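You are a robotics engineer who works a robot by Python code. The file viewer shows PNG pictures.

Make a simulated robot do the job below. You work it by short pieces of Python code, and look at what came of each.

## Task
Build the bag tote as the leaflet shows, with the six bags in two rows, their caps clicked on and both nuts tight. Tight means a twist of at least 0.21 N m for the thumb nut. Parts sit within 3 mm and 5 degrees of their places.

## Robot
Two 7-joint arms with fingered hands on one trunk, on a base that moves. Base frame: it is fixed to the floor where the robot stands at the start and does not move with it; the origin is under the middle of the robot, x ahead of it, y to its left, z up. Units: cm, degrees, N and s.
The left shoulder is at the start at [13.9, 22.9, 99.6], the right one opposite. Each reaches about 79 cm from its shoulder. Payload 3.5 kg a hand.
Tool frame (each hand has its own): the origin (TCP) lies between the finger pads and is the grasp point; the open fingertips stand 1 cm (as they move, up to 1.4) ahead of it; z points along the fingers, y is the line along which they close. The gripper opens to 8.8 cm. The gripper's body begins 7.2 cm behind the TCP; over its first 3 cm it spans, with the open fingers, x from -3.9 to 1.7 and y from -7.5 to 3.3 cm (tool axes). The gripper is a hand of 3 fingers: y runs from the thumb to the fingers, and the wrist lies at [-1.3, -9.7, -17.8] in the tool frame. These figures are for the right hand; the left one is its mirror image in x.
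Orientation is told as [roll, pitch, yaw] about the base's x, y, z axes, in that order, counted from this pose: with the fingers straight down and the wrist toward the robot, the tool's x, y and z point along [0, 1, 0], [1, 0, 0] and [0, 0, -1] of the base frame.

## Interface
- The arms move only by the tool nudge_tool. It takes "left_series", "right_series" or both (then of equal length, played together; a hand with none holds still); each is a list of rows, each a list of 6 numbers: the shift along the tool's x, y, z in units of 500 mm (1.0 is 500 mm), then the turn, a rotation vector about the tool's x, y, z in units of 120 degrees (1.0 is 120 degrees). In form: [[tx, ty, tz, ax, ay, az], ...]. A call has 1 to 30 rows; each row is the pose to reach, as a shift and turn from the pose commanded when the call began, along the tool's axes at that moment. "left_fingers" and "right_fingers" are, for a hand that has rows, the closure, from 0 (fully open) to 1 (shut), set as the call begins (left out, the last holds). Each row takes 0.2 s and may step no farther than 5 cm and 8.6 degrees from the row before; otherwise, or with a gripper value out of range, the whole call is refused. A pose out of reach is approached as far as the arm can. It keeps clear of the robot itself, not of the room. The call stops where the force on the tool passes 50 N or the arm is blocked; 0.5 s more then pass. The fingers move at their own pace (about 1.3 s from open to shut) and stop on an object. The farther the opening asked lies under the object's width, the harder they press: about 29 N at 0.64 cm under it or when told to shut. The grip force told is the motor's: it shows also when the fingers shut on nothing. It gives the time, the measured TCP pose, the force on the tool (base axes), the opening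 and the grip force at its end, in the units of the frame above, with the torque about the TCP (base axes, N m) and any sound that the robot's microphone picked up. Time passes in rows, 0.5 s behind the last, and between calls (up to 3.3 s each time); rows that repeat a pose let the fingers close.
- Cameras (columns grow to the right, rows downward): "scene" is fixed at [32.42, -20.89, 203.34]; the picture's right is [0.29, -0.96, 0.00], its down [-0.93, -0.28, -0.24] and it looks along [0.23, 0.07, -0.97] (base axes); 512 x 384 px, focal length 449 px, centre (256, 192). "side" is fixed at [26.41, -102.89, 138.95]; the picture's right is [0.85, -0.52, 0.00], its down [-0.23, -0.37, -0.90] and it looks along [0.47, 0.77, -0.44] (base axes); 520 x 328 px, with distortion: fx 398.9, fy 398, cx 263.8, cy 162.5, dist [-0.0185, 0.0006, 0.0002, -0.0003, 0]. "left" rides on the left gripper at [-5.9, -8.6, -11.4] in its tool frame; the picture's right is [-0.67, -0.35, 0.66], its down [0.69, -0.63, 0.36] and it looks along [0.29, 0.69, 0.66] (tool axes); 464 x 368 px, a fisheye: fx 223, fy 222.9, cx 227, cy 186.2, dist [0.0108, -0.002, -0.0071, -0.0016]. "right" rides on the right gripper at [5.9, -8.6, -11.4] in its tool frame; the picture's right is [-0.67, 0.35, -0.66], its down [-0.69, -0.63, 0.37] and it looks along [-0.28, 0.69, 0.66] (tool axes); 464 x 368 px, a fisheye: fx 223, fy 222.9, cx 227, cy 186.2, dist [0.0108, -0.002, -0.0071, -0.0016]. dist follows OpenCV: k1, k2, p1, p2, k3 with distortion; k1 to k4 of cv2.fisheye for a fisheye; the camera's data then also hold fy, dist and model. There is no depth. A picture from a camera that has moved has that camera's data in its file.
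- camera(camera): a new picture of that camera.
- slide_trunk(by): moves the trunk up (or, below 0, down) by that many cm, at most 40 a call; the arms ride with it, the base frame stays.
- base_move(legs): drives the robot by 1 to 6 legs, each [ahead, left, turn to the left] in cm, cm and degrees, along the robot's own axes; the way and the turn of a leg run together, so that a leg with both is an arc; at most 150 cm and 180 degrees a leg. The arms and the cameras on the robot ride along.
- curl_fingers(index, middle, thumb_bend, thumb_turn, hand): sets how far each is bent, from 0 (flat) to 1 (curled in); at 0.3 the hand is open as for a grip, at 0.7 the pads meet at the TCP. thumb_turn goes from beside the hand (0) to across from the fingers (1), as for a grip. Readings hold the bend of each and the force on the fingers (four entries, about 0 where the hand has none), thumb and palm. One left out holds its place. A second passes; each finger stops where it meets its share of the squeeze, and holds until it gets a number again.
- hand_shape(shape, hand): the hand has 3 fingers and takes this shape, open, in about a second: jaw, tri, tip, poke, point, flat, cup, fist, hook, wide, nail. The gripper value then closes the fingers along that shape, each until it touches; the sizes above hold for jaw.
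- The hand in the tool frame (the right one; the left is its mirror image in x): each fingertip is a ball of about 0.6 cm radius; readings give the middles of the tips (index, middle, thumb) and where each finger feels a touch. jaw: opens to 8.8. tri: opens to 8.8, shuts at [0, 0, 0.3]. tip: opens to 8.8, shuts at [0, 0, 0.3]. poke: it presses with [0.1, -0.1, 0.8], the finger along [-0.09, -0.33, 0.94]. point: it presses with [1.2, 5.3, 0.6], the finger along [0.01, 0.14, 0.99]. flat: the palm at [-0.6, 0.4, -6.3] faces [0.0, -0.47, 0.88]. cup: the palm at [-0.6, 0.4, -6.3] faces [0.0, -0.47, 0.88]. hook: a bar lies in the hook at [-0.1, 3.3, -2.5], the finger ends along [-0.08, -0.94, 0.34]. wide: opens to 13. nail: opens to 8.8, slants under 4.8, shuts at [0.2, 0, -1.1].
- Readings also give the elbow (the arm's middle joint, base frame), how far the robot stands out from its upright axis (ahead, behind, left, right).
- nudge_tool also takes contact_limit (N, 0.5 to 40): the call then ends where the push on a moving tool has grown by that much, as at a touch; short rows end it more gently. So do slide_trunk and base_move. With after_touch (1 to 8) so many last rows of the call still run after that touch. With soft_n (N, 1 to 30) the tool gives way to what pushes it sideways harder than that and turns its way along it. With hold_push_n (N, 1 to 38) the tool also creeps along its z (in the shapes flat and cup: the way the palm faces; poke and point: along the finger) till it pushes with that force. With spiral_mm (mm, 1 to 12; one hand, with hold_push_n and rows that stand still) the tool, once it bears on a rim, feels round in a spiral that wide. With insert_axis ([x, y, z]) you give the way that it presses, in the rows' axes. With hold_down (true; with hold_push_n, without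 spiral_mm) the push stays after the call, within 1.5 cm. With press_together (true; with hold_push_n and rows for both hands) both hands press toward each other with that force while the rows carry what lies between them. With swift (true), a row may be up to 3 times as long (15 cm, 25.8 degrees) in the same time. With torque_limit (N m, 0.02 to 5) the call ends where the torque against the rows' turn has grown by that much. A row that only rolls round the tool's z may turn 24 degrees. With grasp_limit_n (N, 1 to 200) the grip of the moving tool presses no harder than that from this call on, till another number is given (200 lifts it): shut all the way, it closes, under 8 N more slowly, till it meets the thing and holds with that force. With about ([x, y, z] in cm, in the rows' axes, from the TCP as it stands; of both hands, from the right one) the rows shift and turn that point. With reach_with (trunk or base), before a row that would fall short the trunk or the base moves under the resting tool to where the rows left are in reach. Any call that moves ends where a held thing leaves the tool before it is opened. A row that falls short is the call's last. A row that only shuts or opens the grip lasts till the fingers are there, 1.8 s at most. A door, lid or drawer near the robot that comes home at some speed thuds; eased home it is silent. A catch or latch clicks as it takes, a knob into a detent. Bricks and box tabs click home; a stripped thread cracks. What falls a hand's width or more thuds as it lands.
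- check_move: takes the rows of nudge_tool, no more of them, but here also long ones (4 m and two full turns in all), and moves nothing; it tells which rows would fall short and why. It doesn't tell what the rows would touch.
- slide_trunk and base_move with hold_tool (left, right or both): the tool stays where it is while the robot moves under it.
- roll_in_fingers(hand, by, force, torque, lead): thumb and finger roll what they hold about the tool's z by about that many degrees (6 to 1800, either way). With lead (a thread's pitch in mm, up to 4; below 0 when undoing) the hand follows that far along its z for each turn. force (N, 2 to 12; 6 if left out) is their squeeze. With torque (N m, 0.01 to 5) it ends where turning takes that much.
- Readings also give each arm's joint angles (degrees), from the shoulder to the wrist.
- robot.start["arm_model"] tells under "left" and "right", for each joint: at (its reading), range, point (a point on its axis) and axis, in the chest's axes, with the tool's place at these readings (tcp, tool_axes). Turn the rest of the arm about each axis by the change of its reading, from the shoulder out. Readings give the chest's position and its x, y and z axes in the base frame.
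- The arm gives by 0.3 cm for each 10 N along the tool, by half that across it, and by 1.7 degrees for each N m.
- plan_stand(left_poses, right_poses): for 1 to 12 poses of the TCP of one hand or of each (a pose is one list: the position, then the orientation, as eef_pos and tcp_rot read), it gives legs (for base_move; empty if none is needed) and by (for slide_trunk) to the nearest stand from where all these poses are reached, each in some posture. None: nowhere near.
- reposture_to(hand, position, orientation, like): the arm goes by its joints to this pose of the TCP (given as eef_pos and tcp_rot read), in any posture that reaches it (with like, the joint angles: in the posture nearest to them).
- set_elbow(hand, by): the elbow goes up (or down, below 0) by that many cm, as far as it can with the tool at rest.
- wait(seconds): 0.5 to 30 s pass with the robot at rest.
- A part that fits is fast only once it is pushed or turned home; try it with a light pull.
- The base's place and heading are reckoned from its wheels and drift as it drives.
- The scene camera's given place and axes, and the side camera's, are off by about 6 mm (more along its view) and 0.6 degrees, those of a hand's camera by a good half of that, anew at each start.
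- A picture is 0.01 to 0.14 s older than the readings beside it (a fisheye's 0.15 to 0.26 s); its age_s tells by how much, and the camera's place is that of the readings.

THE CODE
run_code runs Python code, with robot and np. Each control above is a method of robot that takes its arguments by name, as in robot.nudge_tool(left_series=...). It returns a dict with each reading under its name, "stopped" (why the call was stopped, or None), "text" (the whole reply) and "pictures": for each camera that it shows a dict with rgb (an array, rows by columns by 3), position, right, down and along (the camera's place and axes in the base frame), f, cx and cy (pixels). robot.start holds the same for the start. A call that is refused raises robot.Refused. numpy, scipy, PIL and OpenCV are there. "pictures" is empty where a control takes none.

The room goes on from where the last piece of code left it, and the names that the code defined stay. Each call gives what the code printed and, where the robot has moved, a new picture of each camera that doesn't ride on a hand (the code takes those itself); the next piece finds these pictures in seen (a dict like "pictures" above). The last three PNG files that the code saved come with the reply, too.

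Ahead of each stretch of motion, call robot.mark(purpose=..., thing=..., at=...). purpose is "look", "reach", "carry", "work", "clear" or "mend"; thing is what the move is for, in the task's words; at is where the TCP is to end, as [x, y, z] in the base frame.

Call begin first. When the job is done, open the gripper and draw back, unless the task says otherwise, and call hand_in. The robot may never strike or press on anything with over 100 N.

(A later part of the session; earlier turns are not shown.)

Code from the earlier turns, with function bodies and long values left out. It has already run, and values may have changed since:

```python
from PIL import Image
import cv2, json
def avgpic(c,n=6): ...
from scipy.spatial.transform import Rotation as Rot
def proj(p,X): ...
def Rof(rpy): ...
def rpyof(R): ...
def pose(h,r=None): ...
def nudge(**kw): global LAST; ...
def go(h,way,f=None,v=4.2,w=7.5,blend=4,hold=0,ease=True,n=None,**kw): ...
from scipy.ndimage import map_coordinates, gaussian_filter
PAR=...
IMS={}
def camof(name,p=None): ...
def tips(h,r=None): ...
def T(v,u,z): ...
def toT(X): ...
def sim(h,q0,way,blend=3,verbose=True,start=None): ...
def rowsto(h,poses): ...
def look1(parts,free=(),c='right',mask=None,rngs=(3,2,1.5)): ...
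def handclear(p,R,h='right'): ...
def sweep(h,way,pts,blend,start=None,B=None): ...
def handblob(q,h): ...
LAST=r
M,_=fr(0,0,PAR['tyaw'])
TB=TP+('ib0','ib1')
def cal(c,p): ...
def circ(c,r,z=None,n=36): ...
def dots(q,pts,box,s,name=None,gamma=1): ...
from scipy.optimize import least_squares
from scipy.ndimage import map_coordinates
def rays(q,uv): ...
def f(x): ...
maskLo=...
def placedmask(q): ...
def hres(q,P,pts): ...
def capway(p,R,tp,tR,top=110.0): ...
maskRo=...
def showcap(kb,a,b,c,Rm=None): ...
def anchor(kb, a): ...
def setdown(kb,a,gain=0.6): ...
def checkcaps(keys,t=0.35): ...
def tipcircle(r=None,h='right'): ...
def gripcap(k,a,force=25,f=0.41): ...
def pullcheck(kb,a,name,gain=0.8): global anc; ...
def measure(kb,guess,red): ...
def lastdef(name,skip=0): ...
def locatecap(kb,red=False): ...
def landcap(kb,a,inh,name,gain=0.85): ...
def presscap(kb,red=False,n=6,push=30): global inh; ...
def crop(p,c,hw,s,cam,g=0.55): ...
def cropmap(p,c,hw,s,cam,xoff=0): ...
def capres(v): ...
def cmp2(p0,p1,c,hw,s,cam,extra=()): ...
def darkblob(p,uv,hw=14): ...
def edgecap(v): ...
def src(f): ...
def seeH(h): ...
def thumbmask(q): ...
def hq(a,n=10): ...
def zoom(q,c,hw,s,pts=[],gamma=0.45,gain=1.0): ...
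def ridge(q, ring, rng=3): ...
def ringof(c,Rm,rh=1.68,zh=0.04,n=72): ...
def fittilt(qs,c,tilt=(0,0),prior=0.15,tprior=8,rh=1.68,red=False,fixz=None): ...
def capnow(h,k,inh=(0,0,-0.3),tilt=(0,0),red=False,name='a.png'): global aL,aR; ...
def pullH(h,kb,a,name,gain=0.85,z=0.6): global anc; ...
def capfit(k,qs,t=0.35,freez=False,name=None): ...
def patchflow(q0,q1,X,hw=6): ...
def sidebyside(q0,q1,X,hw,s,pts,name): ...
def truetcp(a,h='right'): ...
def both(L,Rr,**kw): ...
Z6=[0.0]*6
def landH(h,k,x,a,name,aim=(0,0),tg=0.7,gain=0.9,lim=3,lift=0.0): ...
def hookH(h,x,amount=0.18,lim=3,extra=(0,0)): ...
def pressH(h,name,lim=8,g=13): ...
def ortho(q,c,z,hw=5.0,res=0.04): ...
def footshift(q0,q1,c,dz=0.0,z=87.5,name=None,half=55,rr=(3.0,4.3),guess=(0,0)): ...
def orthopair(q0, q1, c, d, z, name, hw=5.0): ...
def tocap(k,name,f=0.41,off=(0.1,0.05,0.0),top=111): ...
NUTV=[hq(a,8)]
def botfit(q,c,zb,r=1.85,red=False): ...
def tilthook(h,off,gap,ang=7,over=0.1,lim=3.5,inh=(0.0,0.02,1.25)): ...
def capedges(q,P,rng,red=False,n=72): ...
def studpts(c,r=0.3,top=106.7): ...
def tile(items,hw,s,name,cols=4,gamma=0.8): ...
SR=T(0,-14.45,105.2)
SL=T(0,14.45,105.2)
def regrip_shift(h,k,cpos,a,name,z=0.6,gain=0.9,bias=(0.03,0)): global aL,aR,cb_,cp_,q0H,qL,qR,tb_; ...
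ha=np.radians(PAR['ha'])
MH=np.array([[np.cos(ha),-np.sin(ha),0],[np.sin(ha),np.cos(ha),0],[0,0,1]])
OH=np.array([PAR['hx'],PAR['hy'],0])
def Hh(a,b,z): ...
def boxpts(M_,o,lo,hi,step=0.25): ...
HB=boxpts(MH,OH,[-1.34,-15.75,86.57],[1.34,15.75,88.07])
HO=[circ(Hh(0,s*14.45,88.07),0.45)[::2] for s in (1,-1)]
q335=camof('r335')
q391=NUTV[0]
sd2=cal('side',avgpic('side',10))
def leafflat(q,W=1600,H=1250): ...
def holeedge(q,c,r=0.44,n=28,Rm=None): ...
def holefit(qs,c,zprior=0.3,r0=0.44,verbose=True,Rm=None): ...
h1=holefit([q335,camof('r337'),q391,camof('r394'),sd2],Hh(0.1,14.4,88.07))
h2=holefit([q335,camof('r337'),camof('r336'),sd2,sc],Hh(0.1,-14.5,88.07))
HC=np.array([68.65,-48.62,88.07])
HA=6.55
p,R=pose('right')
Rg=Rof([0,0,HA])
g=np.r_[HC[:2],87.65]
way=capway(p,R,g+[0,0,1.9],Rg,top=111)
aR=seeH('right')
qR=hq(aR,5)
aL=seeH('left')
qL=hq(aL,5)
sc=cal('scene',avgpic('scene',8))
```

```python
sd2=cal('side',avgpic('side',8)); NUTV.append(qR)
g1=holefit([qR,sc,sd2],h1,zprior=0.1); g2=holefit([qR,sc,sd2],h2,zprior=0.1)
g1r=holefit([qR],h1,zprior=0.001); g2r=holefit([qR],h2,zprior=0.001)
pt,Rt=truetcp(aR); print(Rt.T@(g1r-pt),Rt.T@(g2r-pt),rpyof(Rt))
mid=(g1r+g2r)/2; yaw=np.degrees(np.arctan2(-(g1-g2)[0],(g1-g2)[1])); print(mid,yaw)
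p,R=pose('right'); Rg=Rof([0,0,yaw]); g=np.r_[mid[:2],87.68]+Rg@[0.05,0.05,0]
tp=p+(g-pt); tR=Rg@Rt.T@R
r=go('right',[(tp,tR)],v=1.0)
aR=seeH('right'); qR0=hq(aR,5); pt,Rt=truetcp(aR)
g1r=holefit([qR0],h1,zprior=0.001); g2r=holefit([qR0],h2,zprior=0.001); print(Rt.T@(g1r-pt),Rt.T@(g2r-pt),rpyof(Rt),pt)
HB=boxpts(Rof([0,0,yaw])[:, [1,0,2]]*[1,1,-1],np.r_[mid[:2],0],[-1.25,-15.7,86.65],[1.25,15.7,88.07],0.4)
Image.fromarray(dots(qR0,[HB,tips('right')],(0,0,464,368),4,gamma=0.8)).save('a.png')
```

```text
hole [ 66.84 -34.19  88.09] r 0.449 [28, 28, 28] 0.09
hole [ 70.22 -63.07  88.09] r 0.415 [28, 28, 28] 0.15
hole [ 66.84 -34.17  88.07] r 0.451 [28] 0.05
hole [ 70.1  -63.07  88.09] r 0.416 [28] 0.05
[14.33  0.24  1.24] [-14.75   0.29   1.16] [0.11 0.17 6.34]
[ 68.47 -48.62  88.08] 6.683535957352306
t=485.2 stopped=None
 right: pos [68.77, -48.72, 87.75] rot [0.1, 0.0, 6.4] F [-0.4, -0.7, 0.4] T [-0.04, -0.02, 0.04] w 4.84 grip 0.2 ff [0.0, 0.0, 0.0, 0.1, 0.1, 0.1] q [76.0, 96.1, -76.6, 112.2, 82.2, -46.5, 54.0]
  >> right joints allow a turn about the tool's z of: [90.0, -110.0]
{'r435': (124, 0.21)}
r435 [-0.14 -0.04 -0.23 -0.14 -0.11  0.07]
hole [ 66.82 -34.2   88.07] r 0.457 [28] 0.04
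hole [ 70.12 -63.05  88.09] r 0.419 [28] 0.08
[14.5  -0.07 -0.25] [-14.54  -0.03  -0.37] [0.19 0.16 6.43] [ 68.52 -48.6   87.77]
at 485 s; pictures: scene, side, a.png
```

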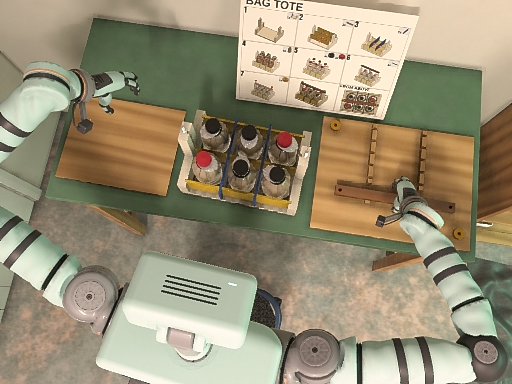

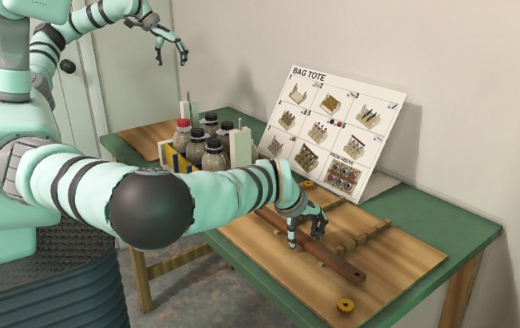

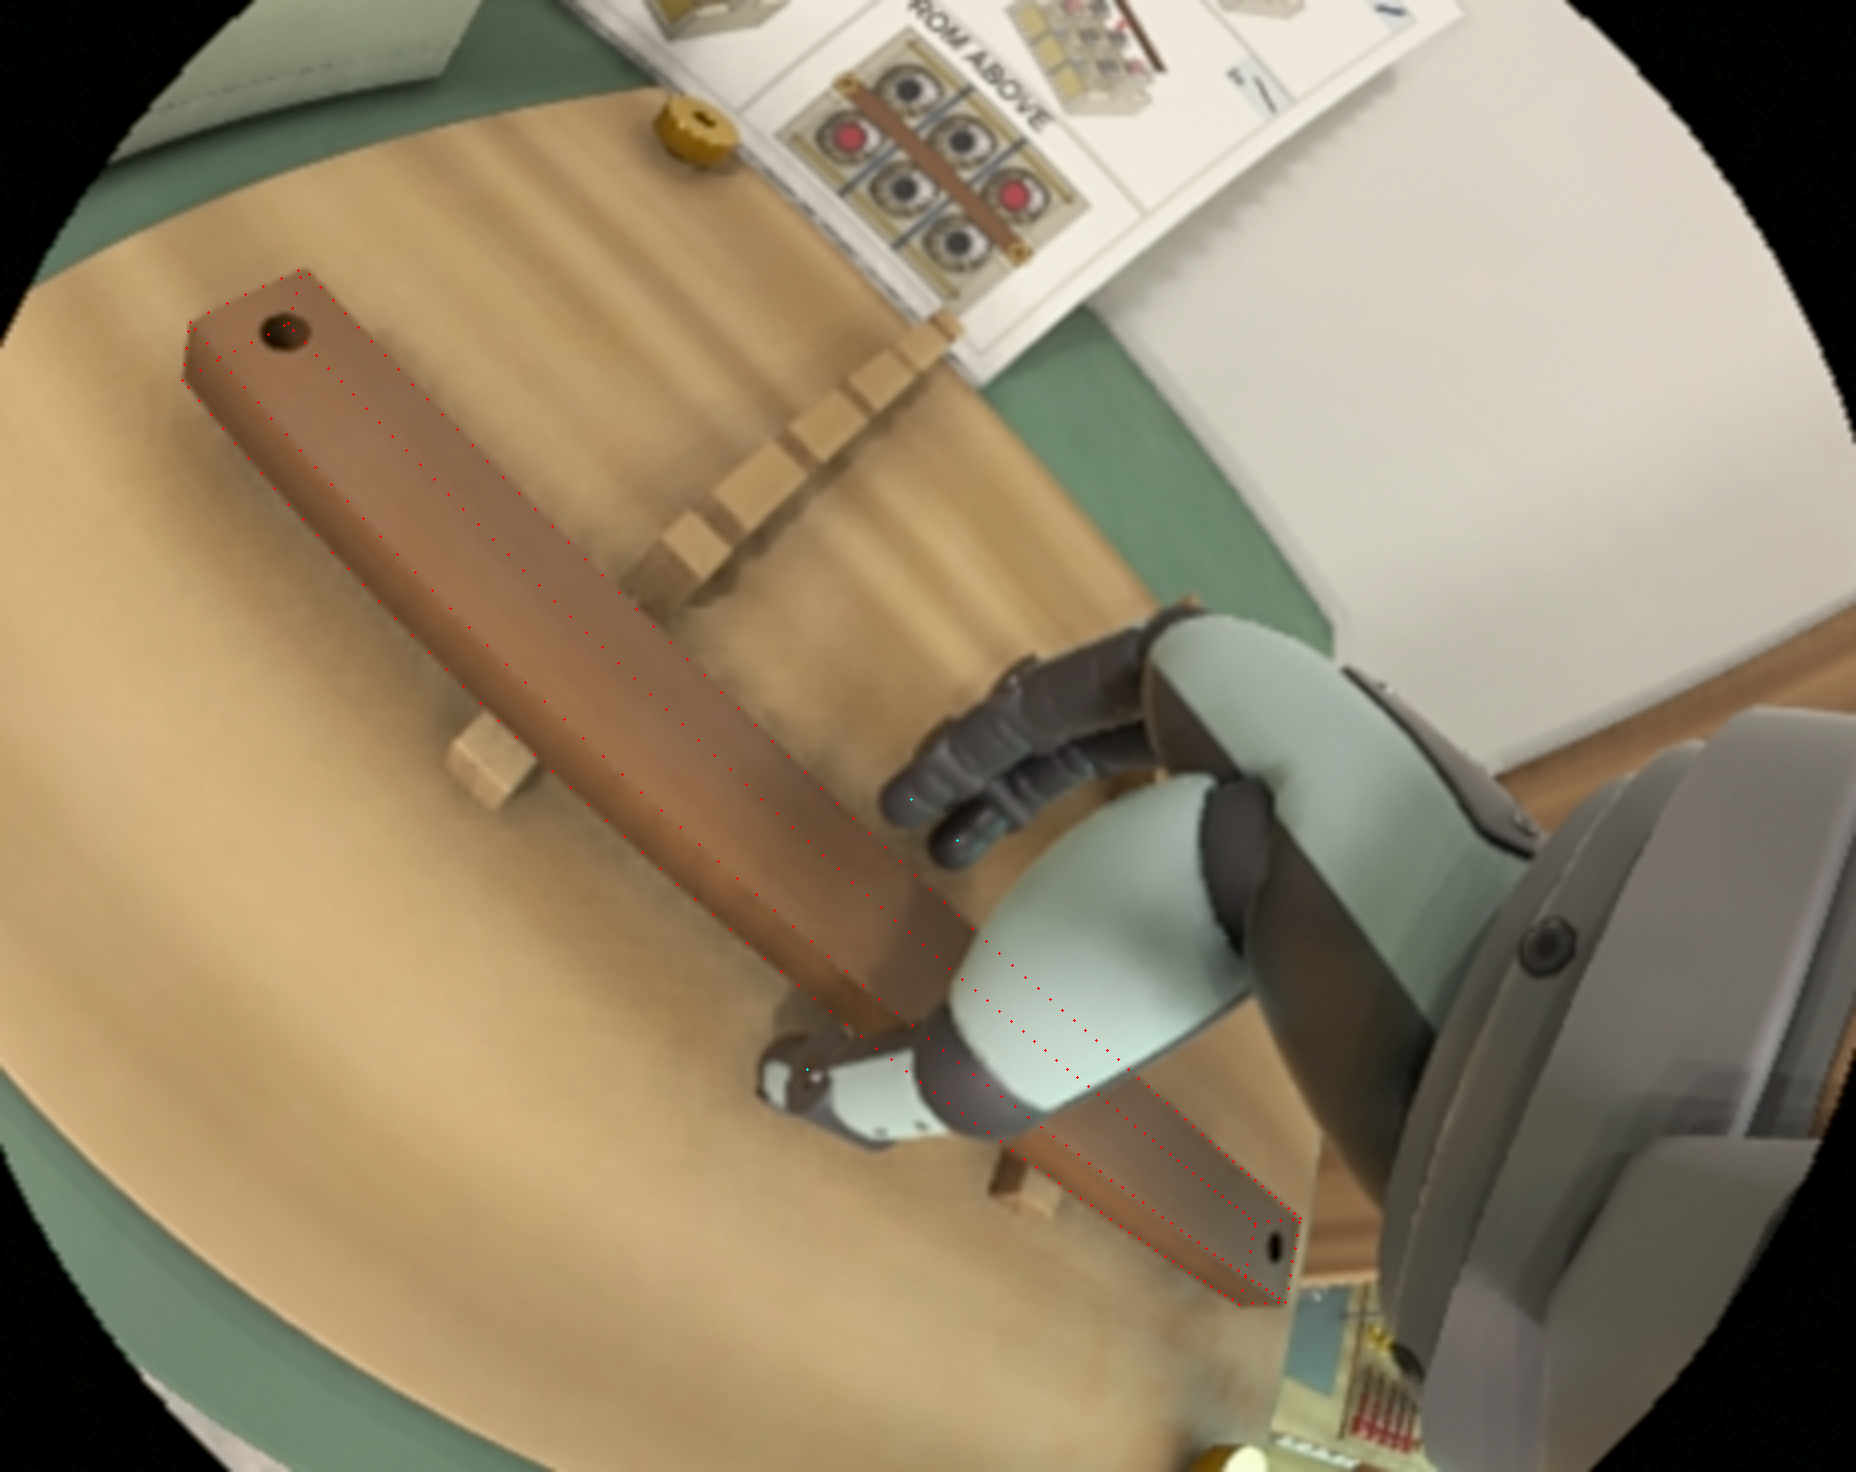

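```python
r=nudge(right_series=[Z6,Z6],right_fingers=1.0,grasp_limit_n=22); print(r['right_fingertips'],r.get('right_touch'))
aR=seeH('right'); qR=hq(aR,5); pt,Rt=truetcp(aR); sd2=cal('side',avgpic('side',8)); sc=cal('scene',avgpic('scene',6))
g1=holefit([qR,sc,sd2],g1r,zprior=0.3); g2=holefit([qR,sc,sd2],g2r,zprior=0.3); print(Rt.T@(g1-pt),Rt.T@(g2-pt))
Image.fromarray(dots(qR,[HB,tips('right')],(0,0,464,368),4,gamma=0.8)).save('a.png')
```

```text
t=487.3 stopped=None
 right: pos [68.76, -48.73, 87.74] rot [0.1, 0.0, 6.4] F [0.4, -0.6, -0.6] T [-0.05, -0.02, -0.04] w 1.62 grip 22.3 ff [14.2, 8.6, 0.1, 0.0, 22.8, 0.1] q [76.0, 96.1, -76.6, 112.3, 82.1, -46.5, 54.1]
  >> right joints allow a turn about the tool's z of: [90.0, -110.0]
[[0.9, 1.24, 0.3], [-0.87, 1.56, 0.4], [-0.12, -1.88, 0.31]] [[0.83, 0.92, 0.24], [-0.87, 1.16, 0.27], [0.03, -1.61, 0.3]]
{'r436': (98, 0.21)}
r436 [-0.06 -0.1  -0.05 -0.08 -0.08  0.09]
hole [ 66.88 -34.1   88.12] r 0.343 [21, 7, 23] 0.25
hole [ 71.22 -62.89  88.18] r 0.465 [28, 28, 28] 0.53
[14.64 -0.21 -0.34] [-14.45   0.88  -0.5 ]
at 487 s; pictures: scene, side, a.png
```

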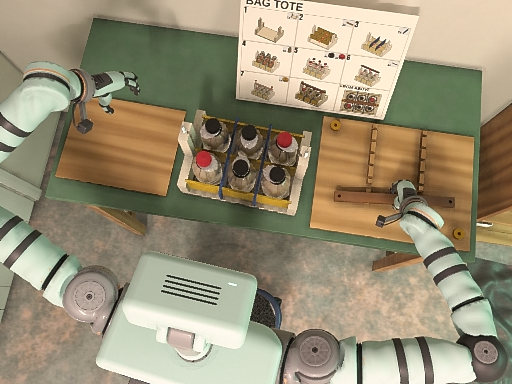

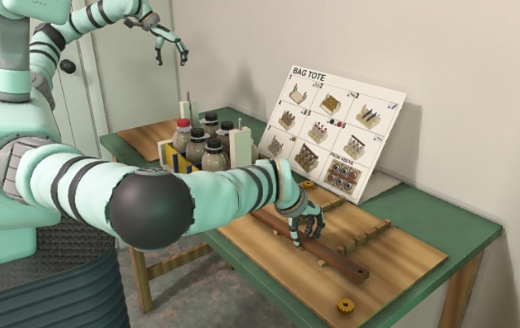

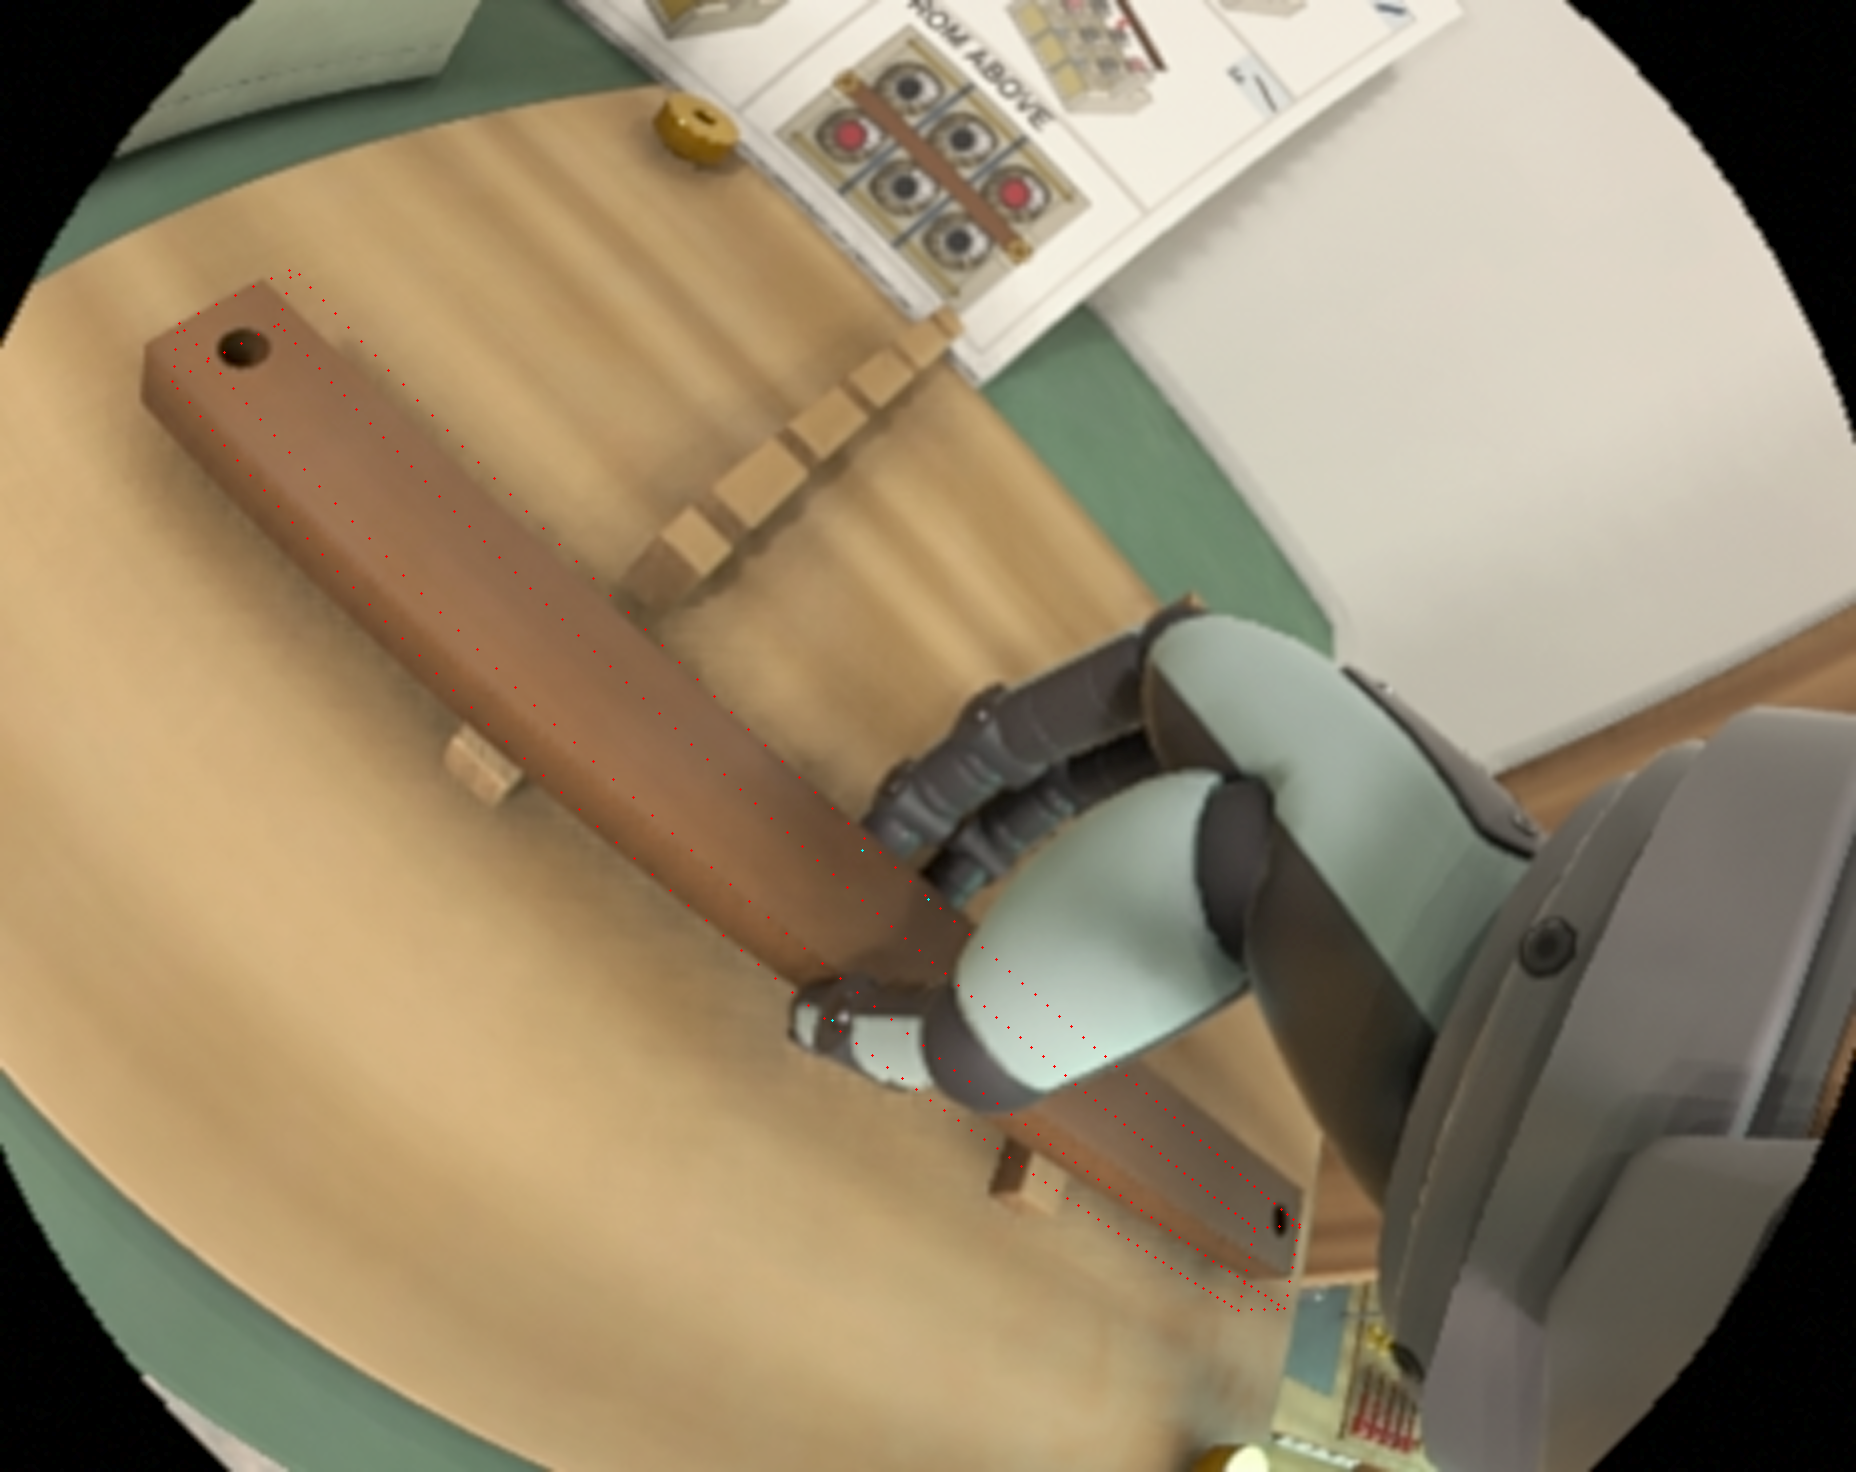

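```python
def findhole(q,c,rad=14):
    g=gaussian_filter(q['rgb'].astype(float).mean(2),0.9)-gaussian_filter(q['rgb'].astype(float).mean(2),3.5); u0=proj(q,c)[0]
    yy,xx=np.mgrid[:g.shape[0],:g.shape[1]]; g=np.where(np.hypot(xx-u0[0],yy-u0[1])<rad,g,99); i=np.unravel_index(g.argmin(),g.shape); return np.array([i[1],i[0]],float)
def inhandholes(q,pt,Rt,prev,verbose=True):
    # both holes in the tool frame from the hand's own camera: hole spacing and the top's height at the pinch are known
    D=[]
    for h_ in prev:
        c=pt+Rt@h_; u=findhole(q,c); d=rays(q,u[None])[0]; c=q['position']+d*((c[2]-q['position'][2])/d[2]); c=holefit([q],c,zprior=0.001,verbose=False)
        d=Rt.T@(c-q['position']); D.append(d/np.linalg.norm(d))
    o=Rt.T@(q['position']-pt)
    s=least_squares(lambda t:[np.linalg.norm(D[0]*t[0]-D[1]*t[1])-29.03,(o+(D[0]*t[0]+D[1]*t[1])/2)[2]-ZH],[np.linalg.norm(prev[0]-o),np.linalg.norm(prev[1]-o)]); H=[o+D[i]*s.x[i] for i in range(2)]
    e=H[0]-H[1]
    if verbose: print('holes in tool',H[0],H[1],'yaw',round(np.degrees(np.arctan2(e[1],e[0])),2),'pitch',round(np.degrees(np.arctan2(e[2],e[0])),2))
    return H
ZH=-0.31
HT=inhandholes(qR,pt,Rt,[np.array([14.5,-0.9,-0.3]),np.array([-14.5,0.9,-0.3])])
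p,R=pose('right')
robot.mark(purpose='carry',thing='handle bar',at=list(T(0,0,104.9)))
r=nudge(right_series=rowsto('right',[(p+[0,0,z],R) for z in (0.1,0.5,1.3,2.3,3.0)]),grasp_limit_n=13); print(r['right_fingertips'],r.get('right_touch'))
def seeR2():
    q0=cal('right',avgpic('right',1)); p,R=pose('right'); m=maskRo|placedmask(q0)|handblob(q0,'left')
    mm=np.zeros(m.shape,np.uint8)
    for t in np.linspace(-0.08,1.08,40):
        X=p+R@(HT[0]*t+HT[1]*(1-t)+[0,0,0.7]); u,v=proj(q0,X)[0]; cv2.circle(mm,(int(u),int(v)),int(1.9/np.linalg.norm(X-q0['position'])*223*1.15)+2,1,-1)
    return look1(TB+('leaf','tray'),c='right',mask=m|(mm>0))
aR=seeR2(); qR=hq(aR,3); pt,Rt=truetcp(aR); HT=inhandholes(qR,pt,Rt,HT)
Image.fromarray(dots(qR,[circ(pt+Rt@h_,0.45)[::3] for h_ in HT]+[tips('right')],(0,0,464,368),4,gamma=0.8)).save('a.png')
```

```text
holes in tool [14.71 -0.81 -0.1 ] [-14.28   0.63  -0.52] yaw -2.84 pitch 0.81
t=488.7 stopped=None
 right: pos [68.6, -48.79, 90.79] rot [0.0, 0.1, 6.5] F [0.1, 0.6, -1.0] T [-0.01, 0.01, 0.02] w 1.78 grip 13.5 ff [9.9, 3.7, 0.0, 0.0, 13.6, 0.0] q [78.7, 97.9, -74.9, 112.9, 88.2, -50.4, 52.0]
  >> right joints allow a turn about the tool's z of: [90.0, -100.0]
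[[0.51, 1.38, 0.36], [-0.94, 1.43, 0.34], [0.12, -1.89, 0.37]] [[0.47, 1.11, 0.36], [-0.94, 1.04, 0.32], [0.09, -1.62, 0.32]]
{'r437': (83, 0.24)}
r437 [-0.13  0.08 -0.02 -0.06 -0.07 -0.08]
holes in tool [14.74  0.64  0.09] [-14.25  -0.75  -0.71] yaw 2.75 pitch 1.57
at 489 s; pictures: scene, side, a.png
```

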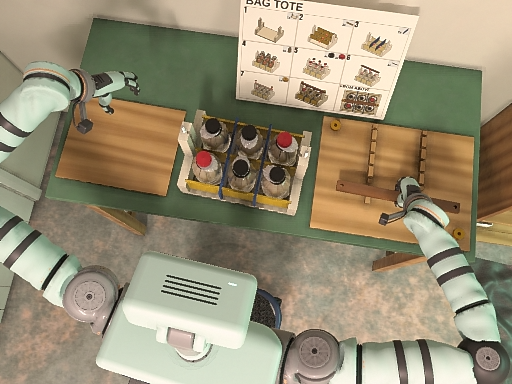

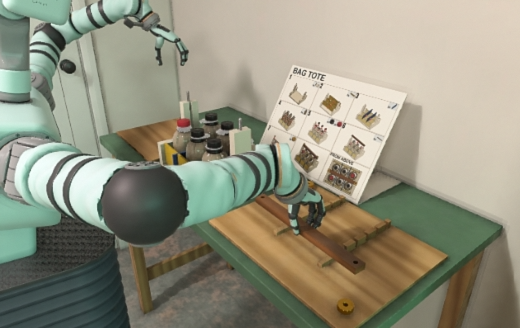

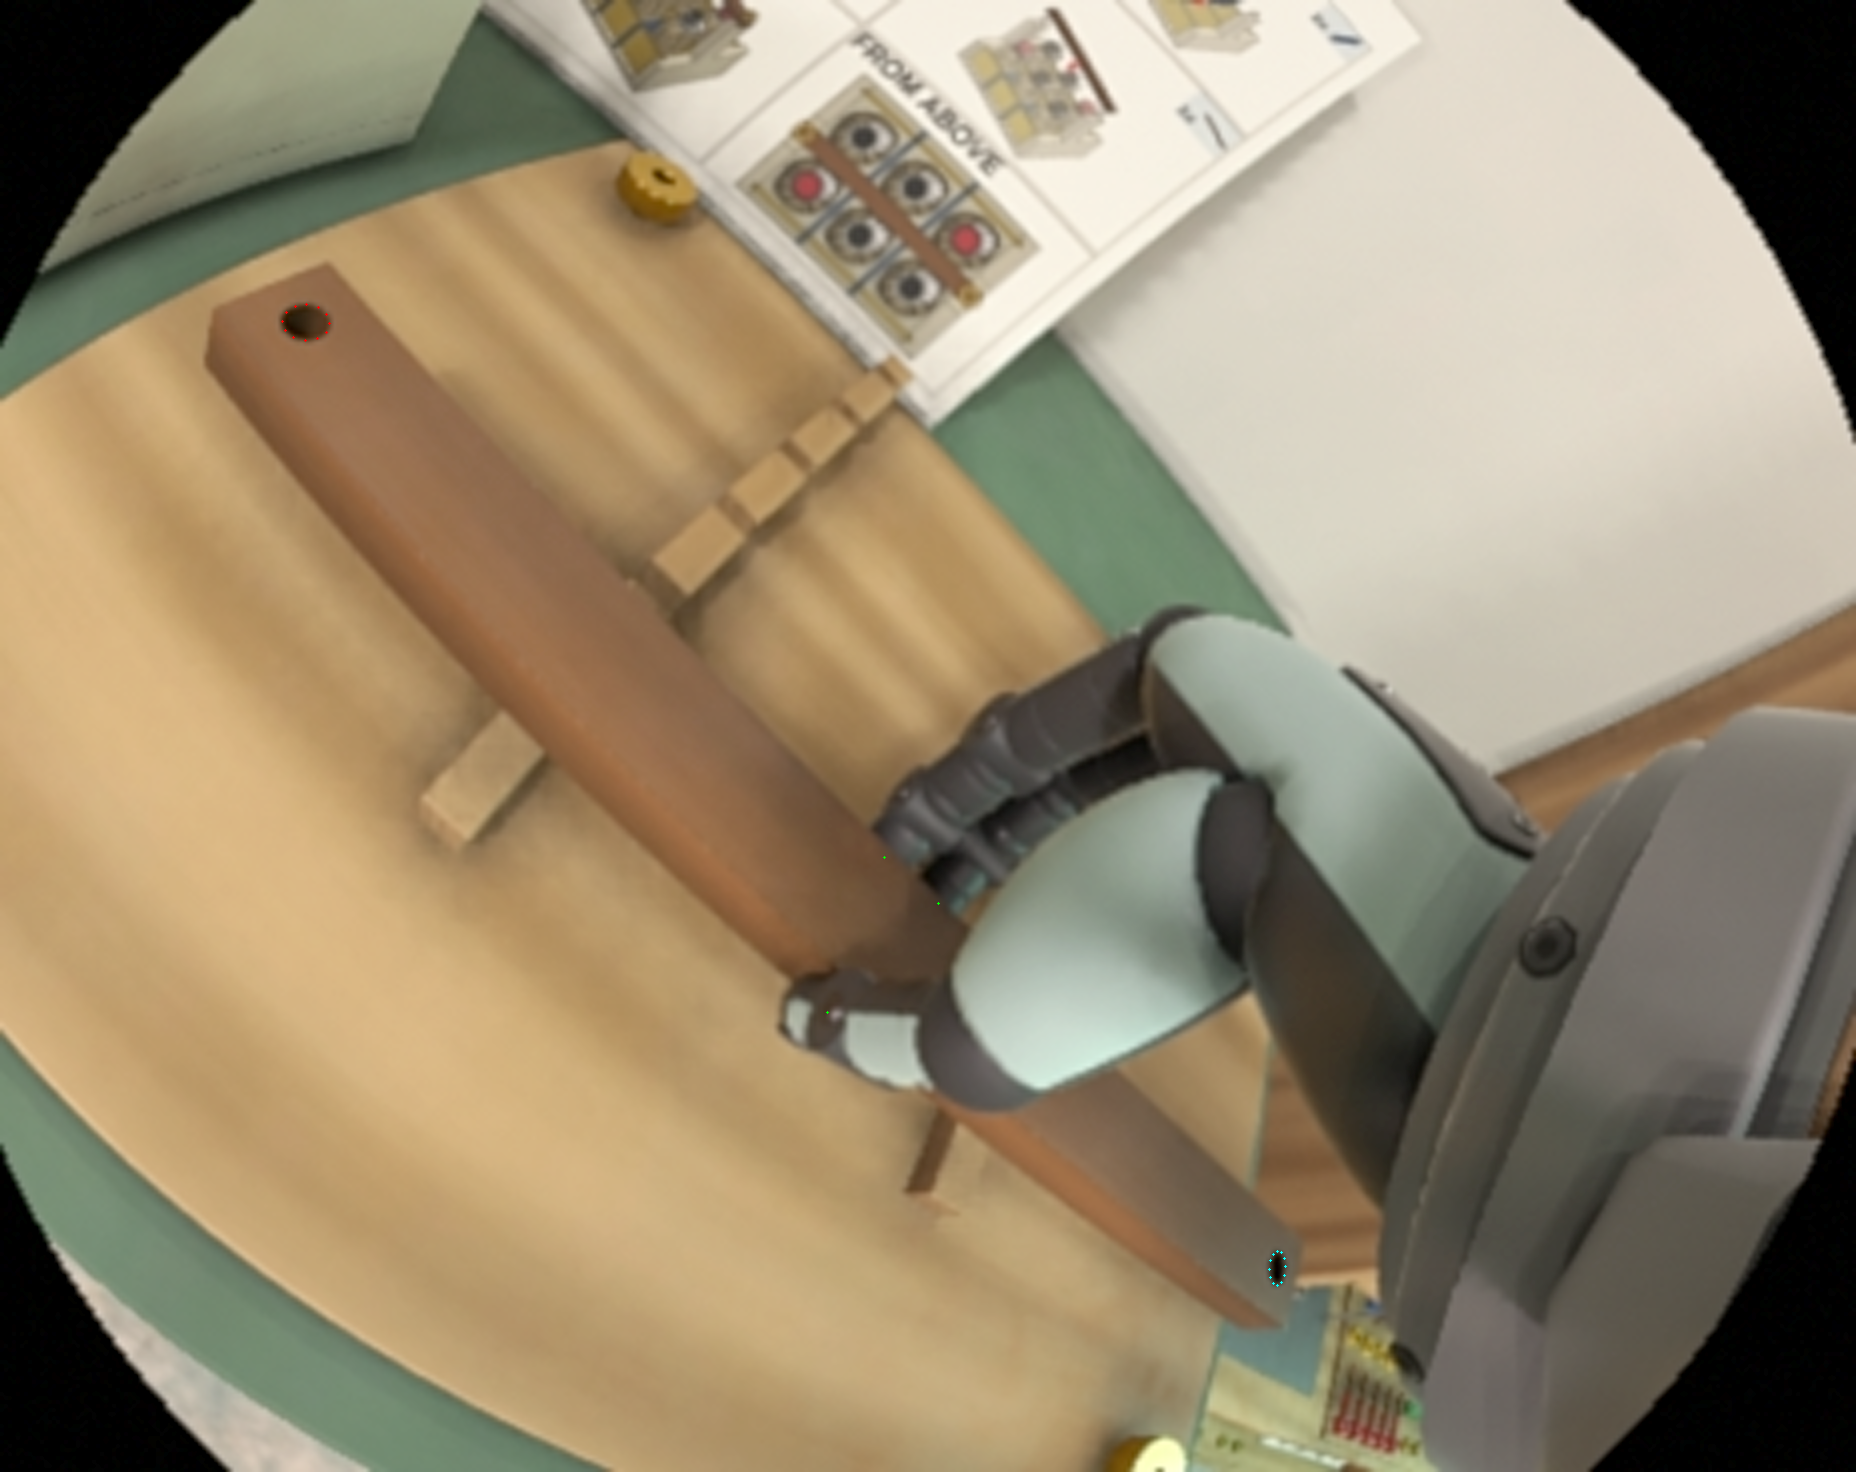

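```python
aR=seeR2(); qR=hq(aR,3); pt,Rt=truetcp(aR); HT=inhandholes(qR,pt,Rt,HT)
TY=PAR['tyaw']
def RL(roll,yaw=TY): return Rot.from_rotvec(M@[np.radians(-roll),0,0]).as_matrix()@Rof([0,0,yaw])
Rr=Rof([0,0,TY-1]); pr_=T(0,0,109.0)
wr=[(np.r_[pose('right')[0][:2],112.0],pose('right')[1]),(np.r_[pr_[:2],112.0],Rr),(pr_,Rr)]
qr=sim('right',LAST['right_joint angles'],wr,blend=5); print(sim('right',qr,[(pr_-[0,0,4.2],Rr)],start=(pr_,Rr)))
for roll in (25,35,45):
    R_=RL(roll); pl_=T(0,11.3,109.0); print(roll,'cam L',toT(pl_+R_@[-5.9,-8.6,-11.4]),'cam R',toT(pr_+Rr@[5.9,-8.6,-11.4]),'wrist',toT(pl_+R_@[1.3,-9.7,-17.8]),'palm',toT(pl_+R_@[0.6,0.4,-6.3]))
    q_=sim('left',LAST['left_joint angles'],[(pl_+R_@[0,0,-4],R_),(pl_,R_),(pl_-[0,0,2.5],R_)]); print(handclear(pl_-[0,0,2.5],R_,'left'))
```

```text
{'r438': (82, 0.24)}
r438 [-0.13  0.09 -0.01 -0.07 -0.08 -0.09]
holes in tool [14.74  0.64  0.08] [-14.25  -0.75  -0.7 ] yaw 2.75 pitch 1.56
[ 126.   39.  -78.   95.  113. -103.  114.] elbow [ 51.56 -38.12 125.24] min clear [24.8 23.6 20.2 19. ] margin 31
[ 122.   38.  -80.   99.  108. -100.  117.] elbow [ 52.51 -38.35 123.26] min clear [22.2 20.5 19.  18.2] margin 45
[ 122.38   38.46  -79.92   99.17  107.73 -100.12  117.31]
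25 cam L [ -8.6   10.77 121.83] cam R [ -8.5    6.05 120.4 ] wrist [ -9.7   20.   124.58] palm [  0.4   14.51 114.46]
[108.  85. -73. 124. 102. -69. 103.] elbow [ 40.8   35.46 120.18] min clear [32.5 19.5 14.  12.9] margin 20
{'knuckle': 2.8, 'palm': 5.1, 'flange': 9.4, 'wrist': 14.3, 'cam': 13.4}
35 cam L [ -8.6   13.01 121.72] cam R [ -8.5    6.05 120.4 ] wrist [ -9.7   22.57 122.84] palm [  0.4   15.41 113.82]
[103.  90. -73. 125.  99. -56. 100.] elbow [ 38.88  36.92 119.26] min clear [33.9 19.  13.6 12.4] margin 19
{'knuckle': 2.3, 'palm': 4.6, 'flange': 9.0, 'wrist': 13.9, 'cam': 12.9}
45 cam L [ -8.6   15.19 121.23] cam R [ -8.5    6.05 120.4 ] wrist [ -9.7   24.81 120.67] palm [  0.4   16.18 113.03]
[ 99.  93. -73. 127.  95. -42.  98.] elbow [ 37.17  37.98 118.55] min clear [35.  18.6 13.2 12.1] margin 17
{'knuckle': 1.9, 'palm': 4.2, 'flange': 8.6, 'wrist': 13.5, 'cam': 12.5}
at 489 s; pictures: none, as the robot has not moved
```

```python
p,R=pose('right'); Rr=Rof([0,0,TY+2.0]); pr_=T(0,-0.2,109.3)
wr=[(np.r_[p[:2],111.5],R),(np.r_[pr_[:2],111.5],Rr),(pr_,Rr)]
Pb=np.array([p+R@(HT[0]*t+HT[1]*(1-t)+[0,dy,dz]) for t in np.linspace(-0.045,1.045,24) for dy in(-1.25,1.25) for dz in (0,1.45)])
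sweep('right',wr,Pb,6)
r=go('right',wr,v=3.6,blend=6,hold=2); print(r['right_fingertips'])
aR=seeR2(); qR=hq(aR,3); pt,Rt=truetcp(aR); HT=inhandholes(qR,pt,Rt,HT); print(toT(pt),[toT(pt+Rt@h_) for h_ in HT])
aL=seeH('left'); qL=hq(aL,3)
Image.fromarray(np.hstack([dots(qL,[circ(pt+Rt@h_,0.45)[::3] for h_ in HT],(0,0,464,368),2),dots(qR,[circ(pt+Rt@h_,0.45)[::3] for h_ in HT],(0,0,464,368),2)])).save('a.png')
```

```text
held clearance [8.9 8.9 8.9 8.9 8.9 8.9 8.9 8.9 8.9 8.9 8.9 8.9 8.5 7.6 6.6 5.5 4.4 3.6 3.2 3.3 3.3 3.3 3.4 3.4 3.5 3.5 3.5 3.6 3.6 3.7 3.7 3.8 3.8 3.9 3.9 3.9 4.  3.4 3.1
 2.6 1.3] {'knuckle': 8.1, 'palm': 11.1, 'flange': 15.1, 'wrist': 20.0, 'cam': 16.4}
t=494.1 stopped=None
 right: pos [66.92, -8.54, 109.42] rot [0.3, -0.4, 5.7] F [-0.6, 1.1, 0.3] T [0.04, -0.03, 0.01] w 1.85 grip 12.4 ff [9.2, 3.5, 0.0, 0.0, 12.8, 0.1] q [126.6, 41.0, -77.7, 97.2, 112.7, -100.5, 111.1]
  >> right joints allow a turn about the tool's z of: [70.0, -120.0]
[[0.61, 1.34, 0.32], [-0.94, 1.43, 0.34], [0.12, -1.91, 0.28]]
{'r439': (348, 0.21)}
r439 [-0.14 -0.07 -0.02  0.13  0.06  0.13]
holes in tool [14.73 -0.14 -0.17] [-14.3   -0.02  -0.45] yaw -0.24 pitch 0.55
[ -0.02   0.1  109.29] [array([ -0.7 ,  14.81, 109.55]), array([  0.48, -14.19, 109.64])]
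{'l440': (239, 0.13)}
l440 [ 0.06  0.07 -0.08 -0.12 -0.01 -0.03]
at 494 s; pictures: scene, side, a.png
```

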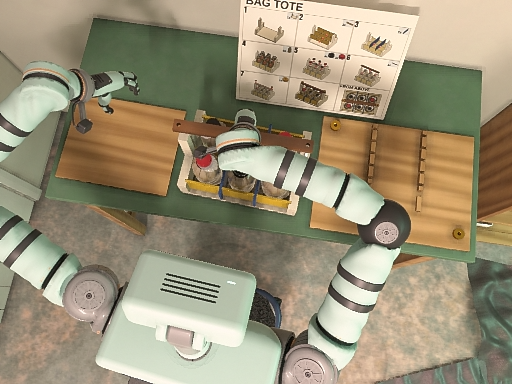

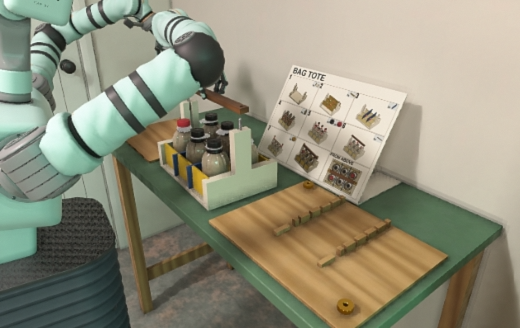

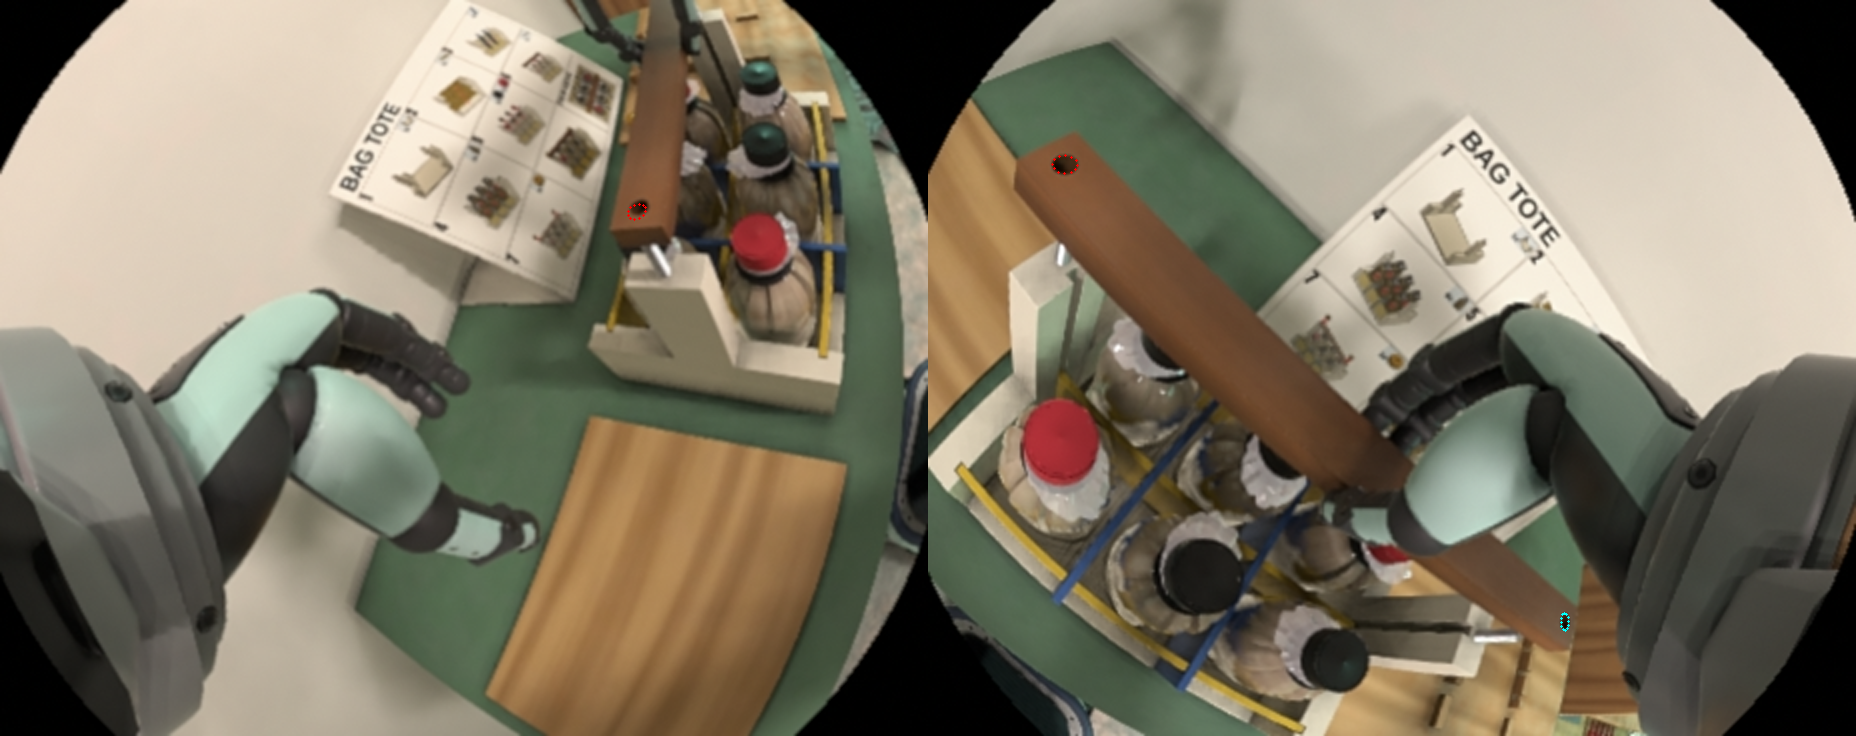

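```python
def holes_now(show=True):
    global aR,aL,qR,qL,sc,sd2,HT,HW,pt,Rt
    aR=seeR2(); qR=hq(aR,5); pt,Rt=truetcp(aR); HT=inhandholes(qR,pt,Rt,HT,verbose=False)
    q0=cal('left',avgpic('left',1)); m=np.zeros((368,464),np.uint8)
    for t in np.linspace(-0.08,1.08,40):
        X=pt+Rt@(HT[0]*t+HT[1]*(1-t)+[0,0,0.7]); u,v=proj(q0,X)[0]; cv2.circle(m,(int(u),int(v)),int(1.9/np.linalg.norm(X-q0['position'])*223*1.15)+2,1,-1)
    aL=look1(TB+('leaf','tray'),c='left',mask=maskLo|placedmask(q0)|handblob(q0,'right')|(m>0)); qL=hq(aL,5)
    sc=cal('scene',avgpic('scene',8)); sd2=cal('side',avgpic('side',8)); HW=[]
    for h_,qs in ((HT[0],[qR,qL,sc]),(HT[1],[qR,sd2,sc])):
        c=pt+Rt@h_; c=holefit(qs,c,zprior=1.0,verbose=False); c=holefit(qs,c,zprior=1.0,verbose=False); HW.append(c)
        print('hole',toT(c),'| by view at that height',[toT(holefit([q],c,zprior=0.001,verbose=False))[:2] for q in qs])
    e=HW[0]-HW[1]; et=Rt.T@e; print('dist',round(np.linalg.norm(e),2),'in tool',[Rt.T@(c-pt) for c in HW],'yaw in hand',round(np.degrees(np.arctan2(et[1],et[0])),2))
    if show:
        it=[]
        for c,S,qs in ((HW[0],SL,[qR,qL,sc]),(HW[1],SR,[qR,sd2,sc])):
            for q in qs:
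                hw=int(np.clip(3.2/np.linalg.norm(c-q['position'])*q['f'],12,45)); im=zoom(q,(c+S)/2,hw,600//(2*hw)+1,[circ(c,0.45)[::3],np.vstack([circ(np.r_[S[:2],z],0.4)[::3] for z in (103.75,106.6)])],gamma=0.75); it.append(cv2.resize(im,(600,600),interpolation=cv2.INTER_AREA))
        Image.fromarray(np.vstack([np.hstack(it[:3]),np.hstack(it[3:])])).save('a.png')
SL=T(0,14.5,105.2); SR=T(0,-14.5,105.2)
holes_now()
```

```text
{'r441': (344, 0.2)}
r441 [-0.14 -0.06 -0.02  0.13  0.06  0.13]
{'l442': (221, 0.13)}
l442 [ 0.05  0.06 -0.08 -0.13 -0.   -0.02]
hole [ -0.83  14.69 109.7 ] | by view at that height [array([-0.81, 14.69]), array([-0.85, 14.69]), array([-0.82, 14.59])]
hole [  0.59 -14.43 109.51] | by view at that height [array([  0.59, -14.43]), array([  0.  , -15.04]), array([  0.56, -14.39])]
dist 29.15 in tool [array([14.61, -0.26, -0.32]), array([-14.53,   0.08,  -0.32])] yaw in hand -0.67
at 494 s; pictures: a.png
```

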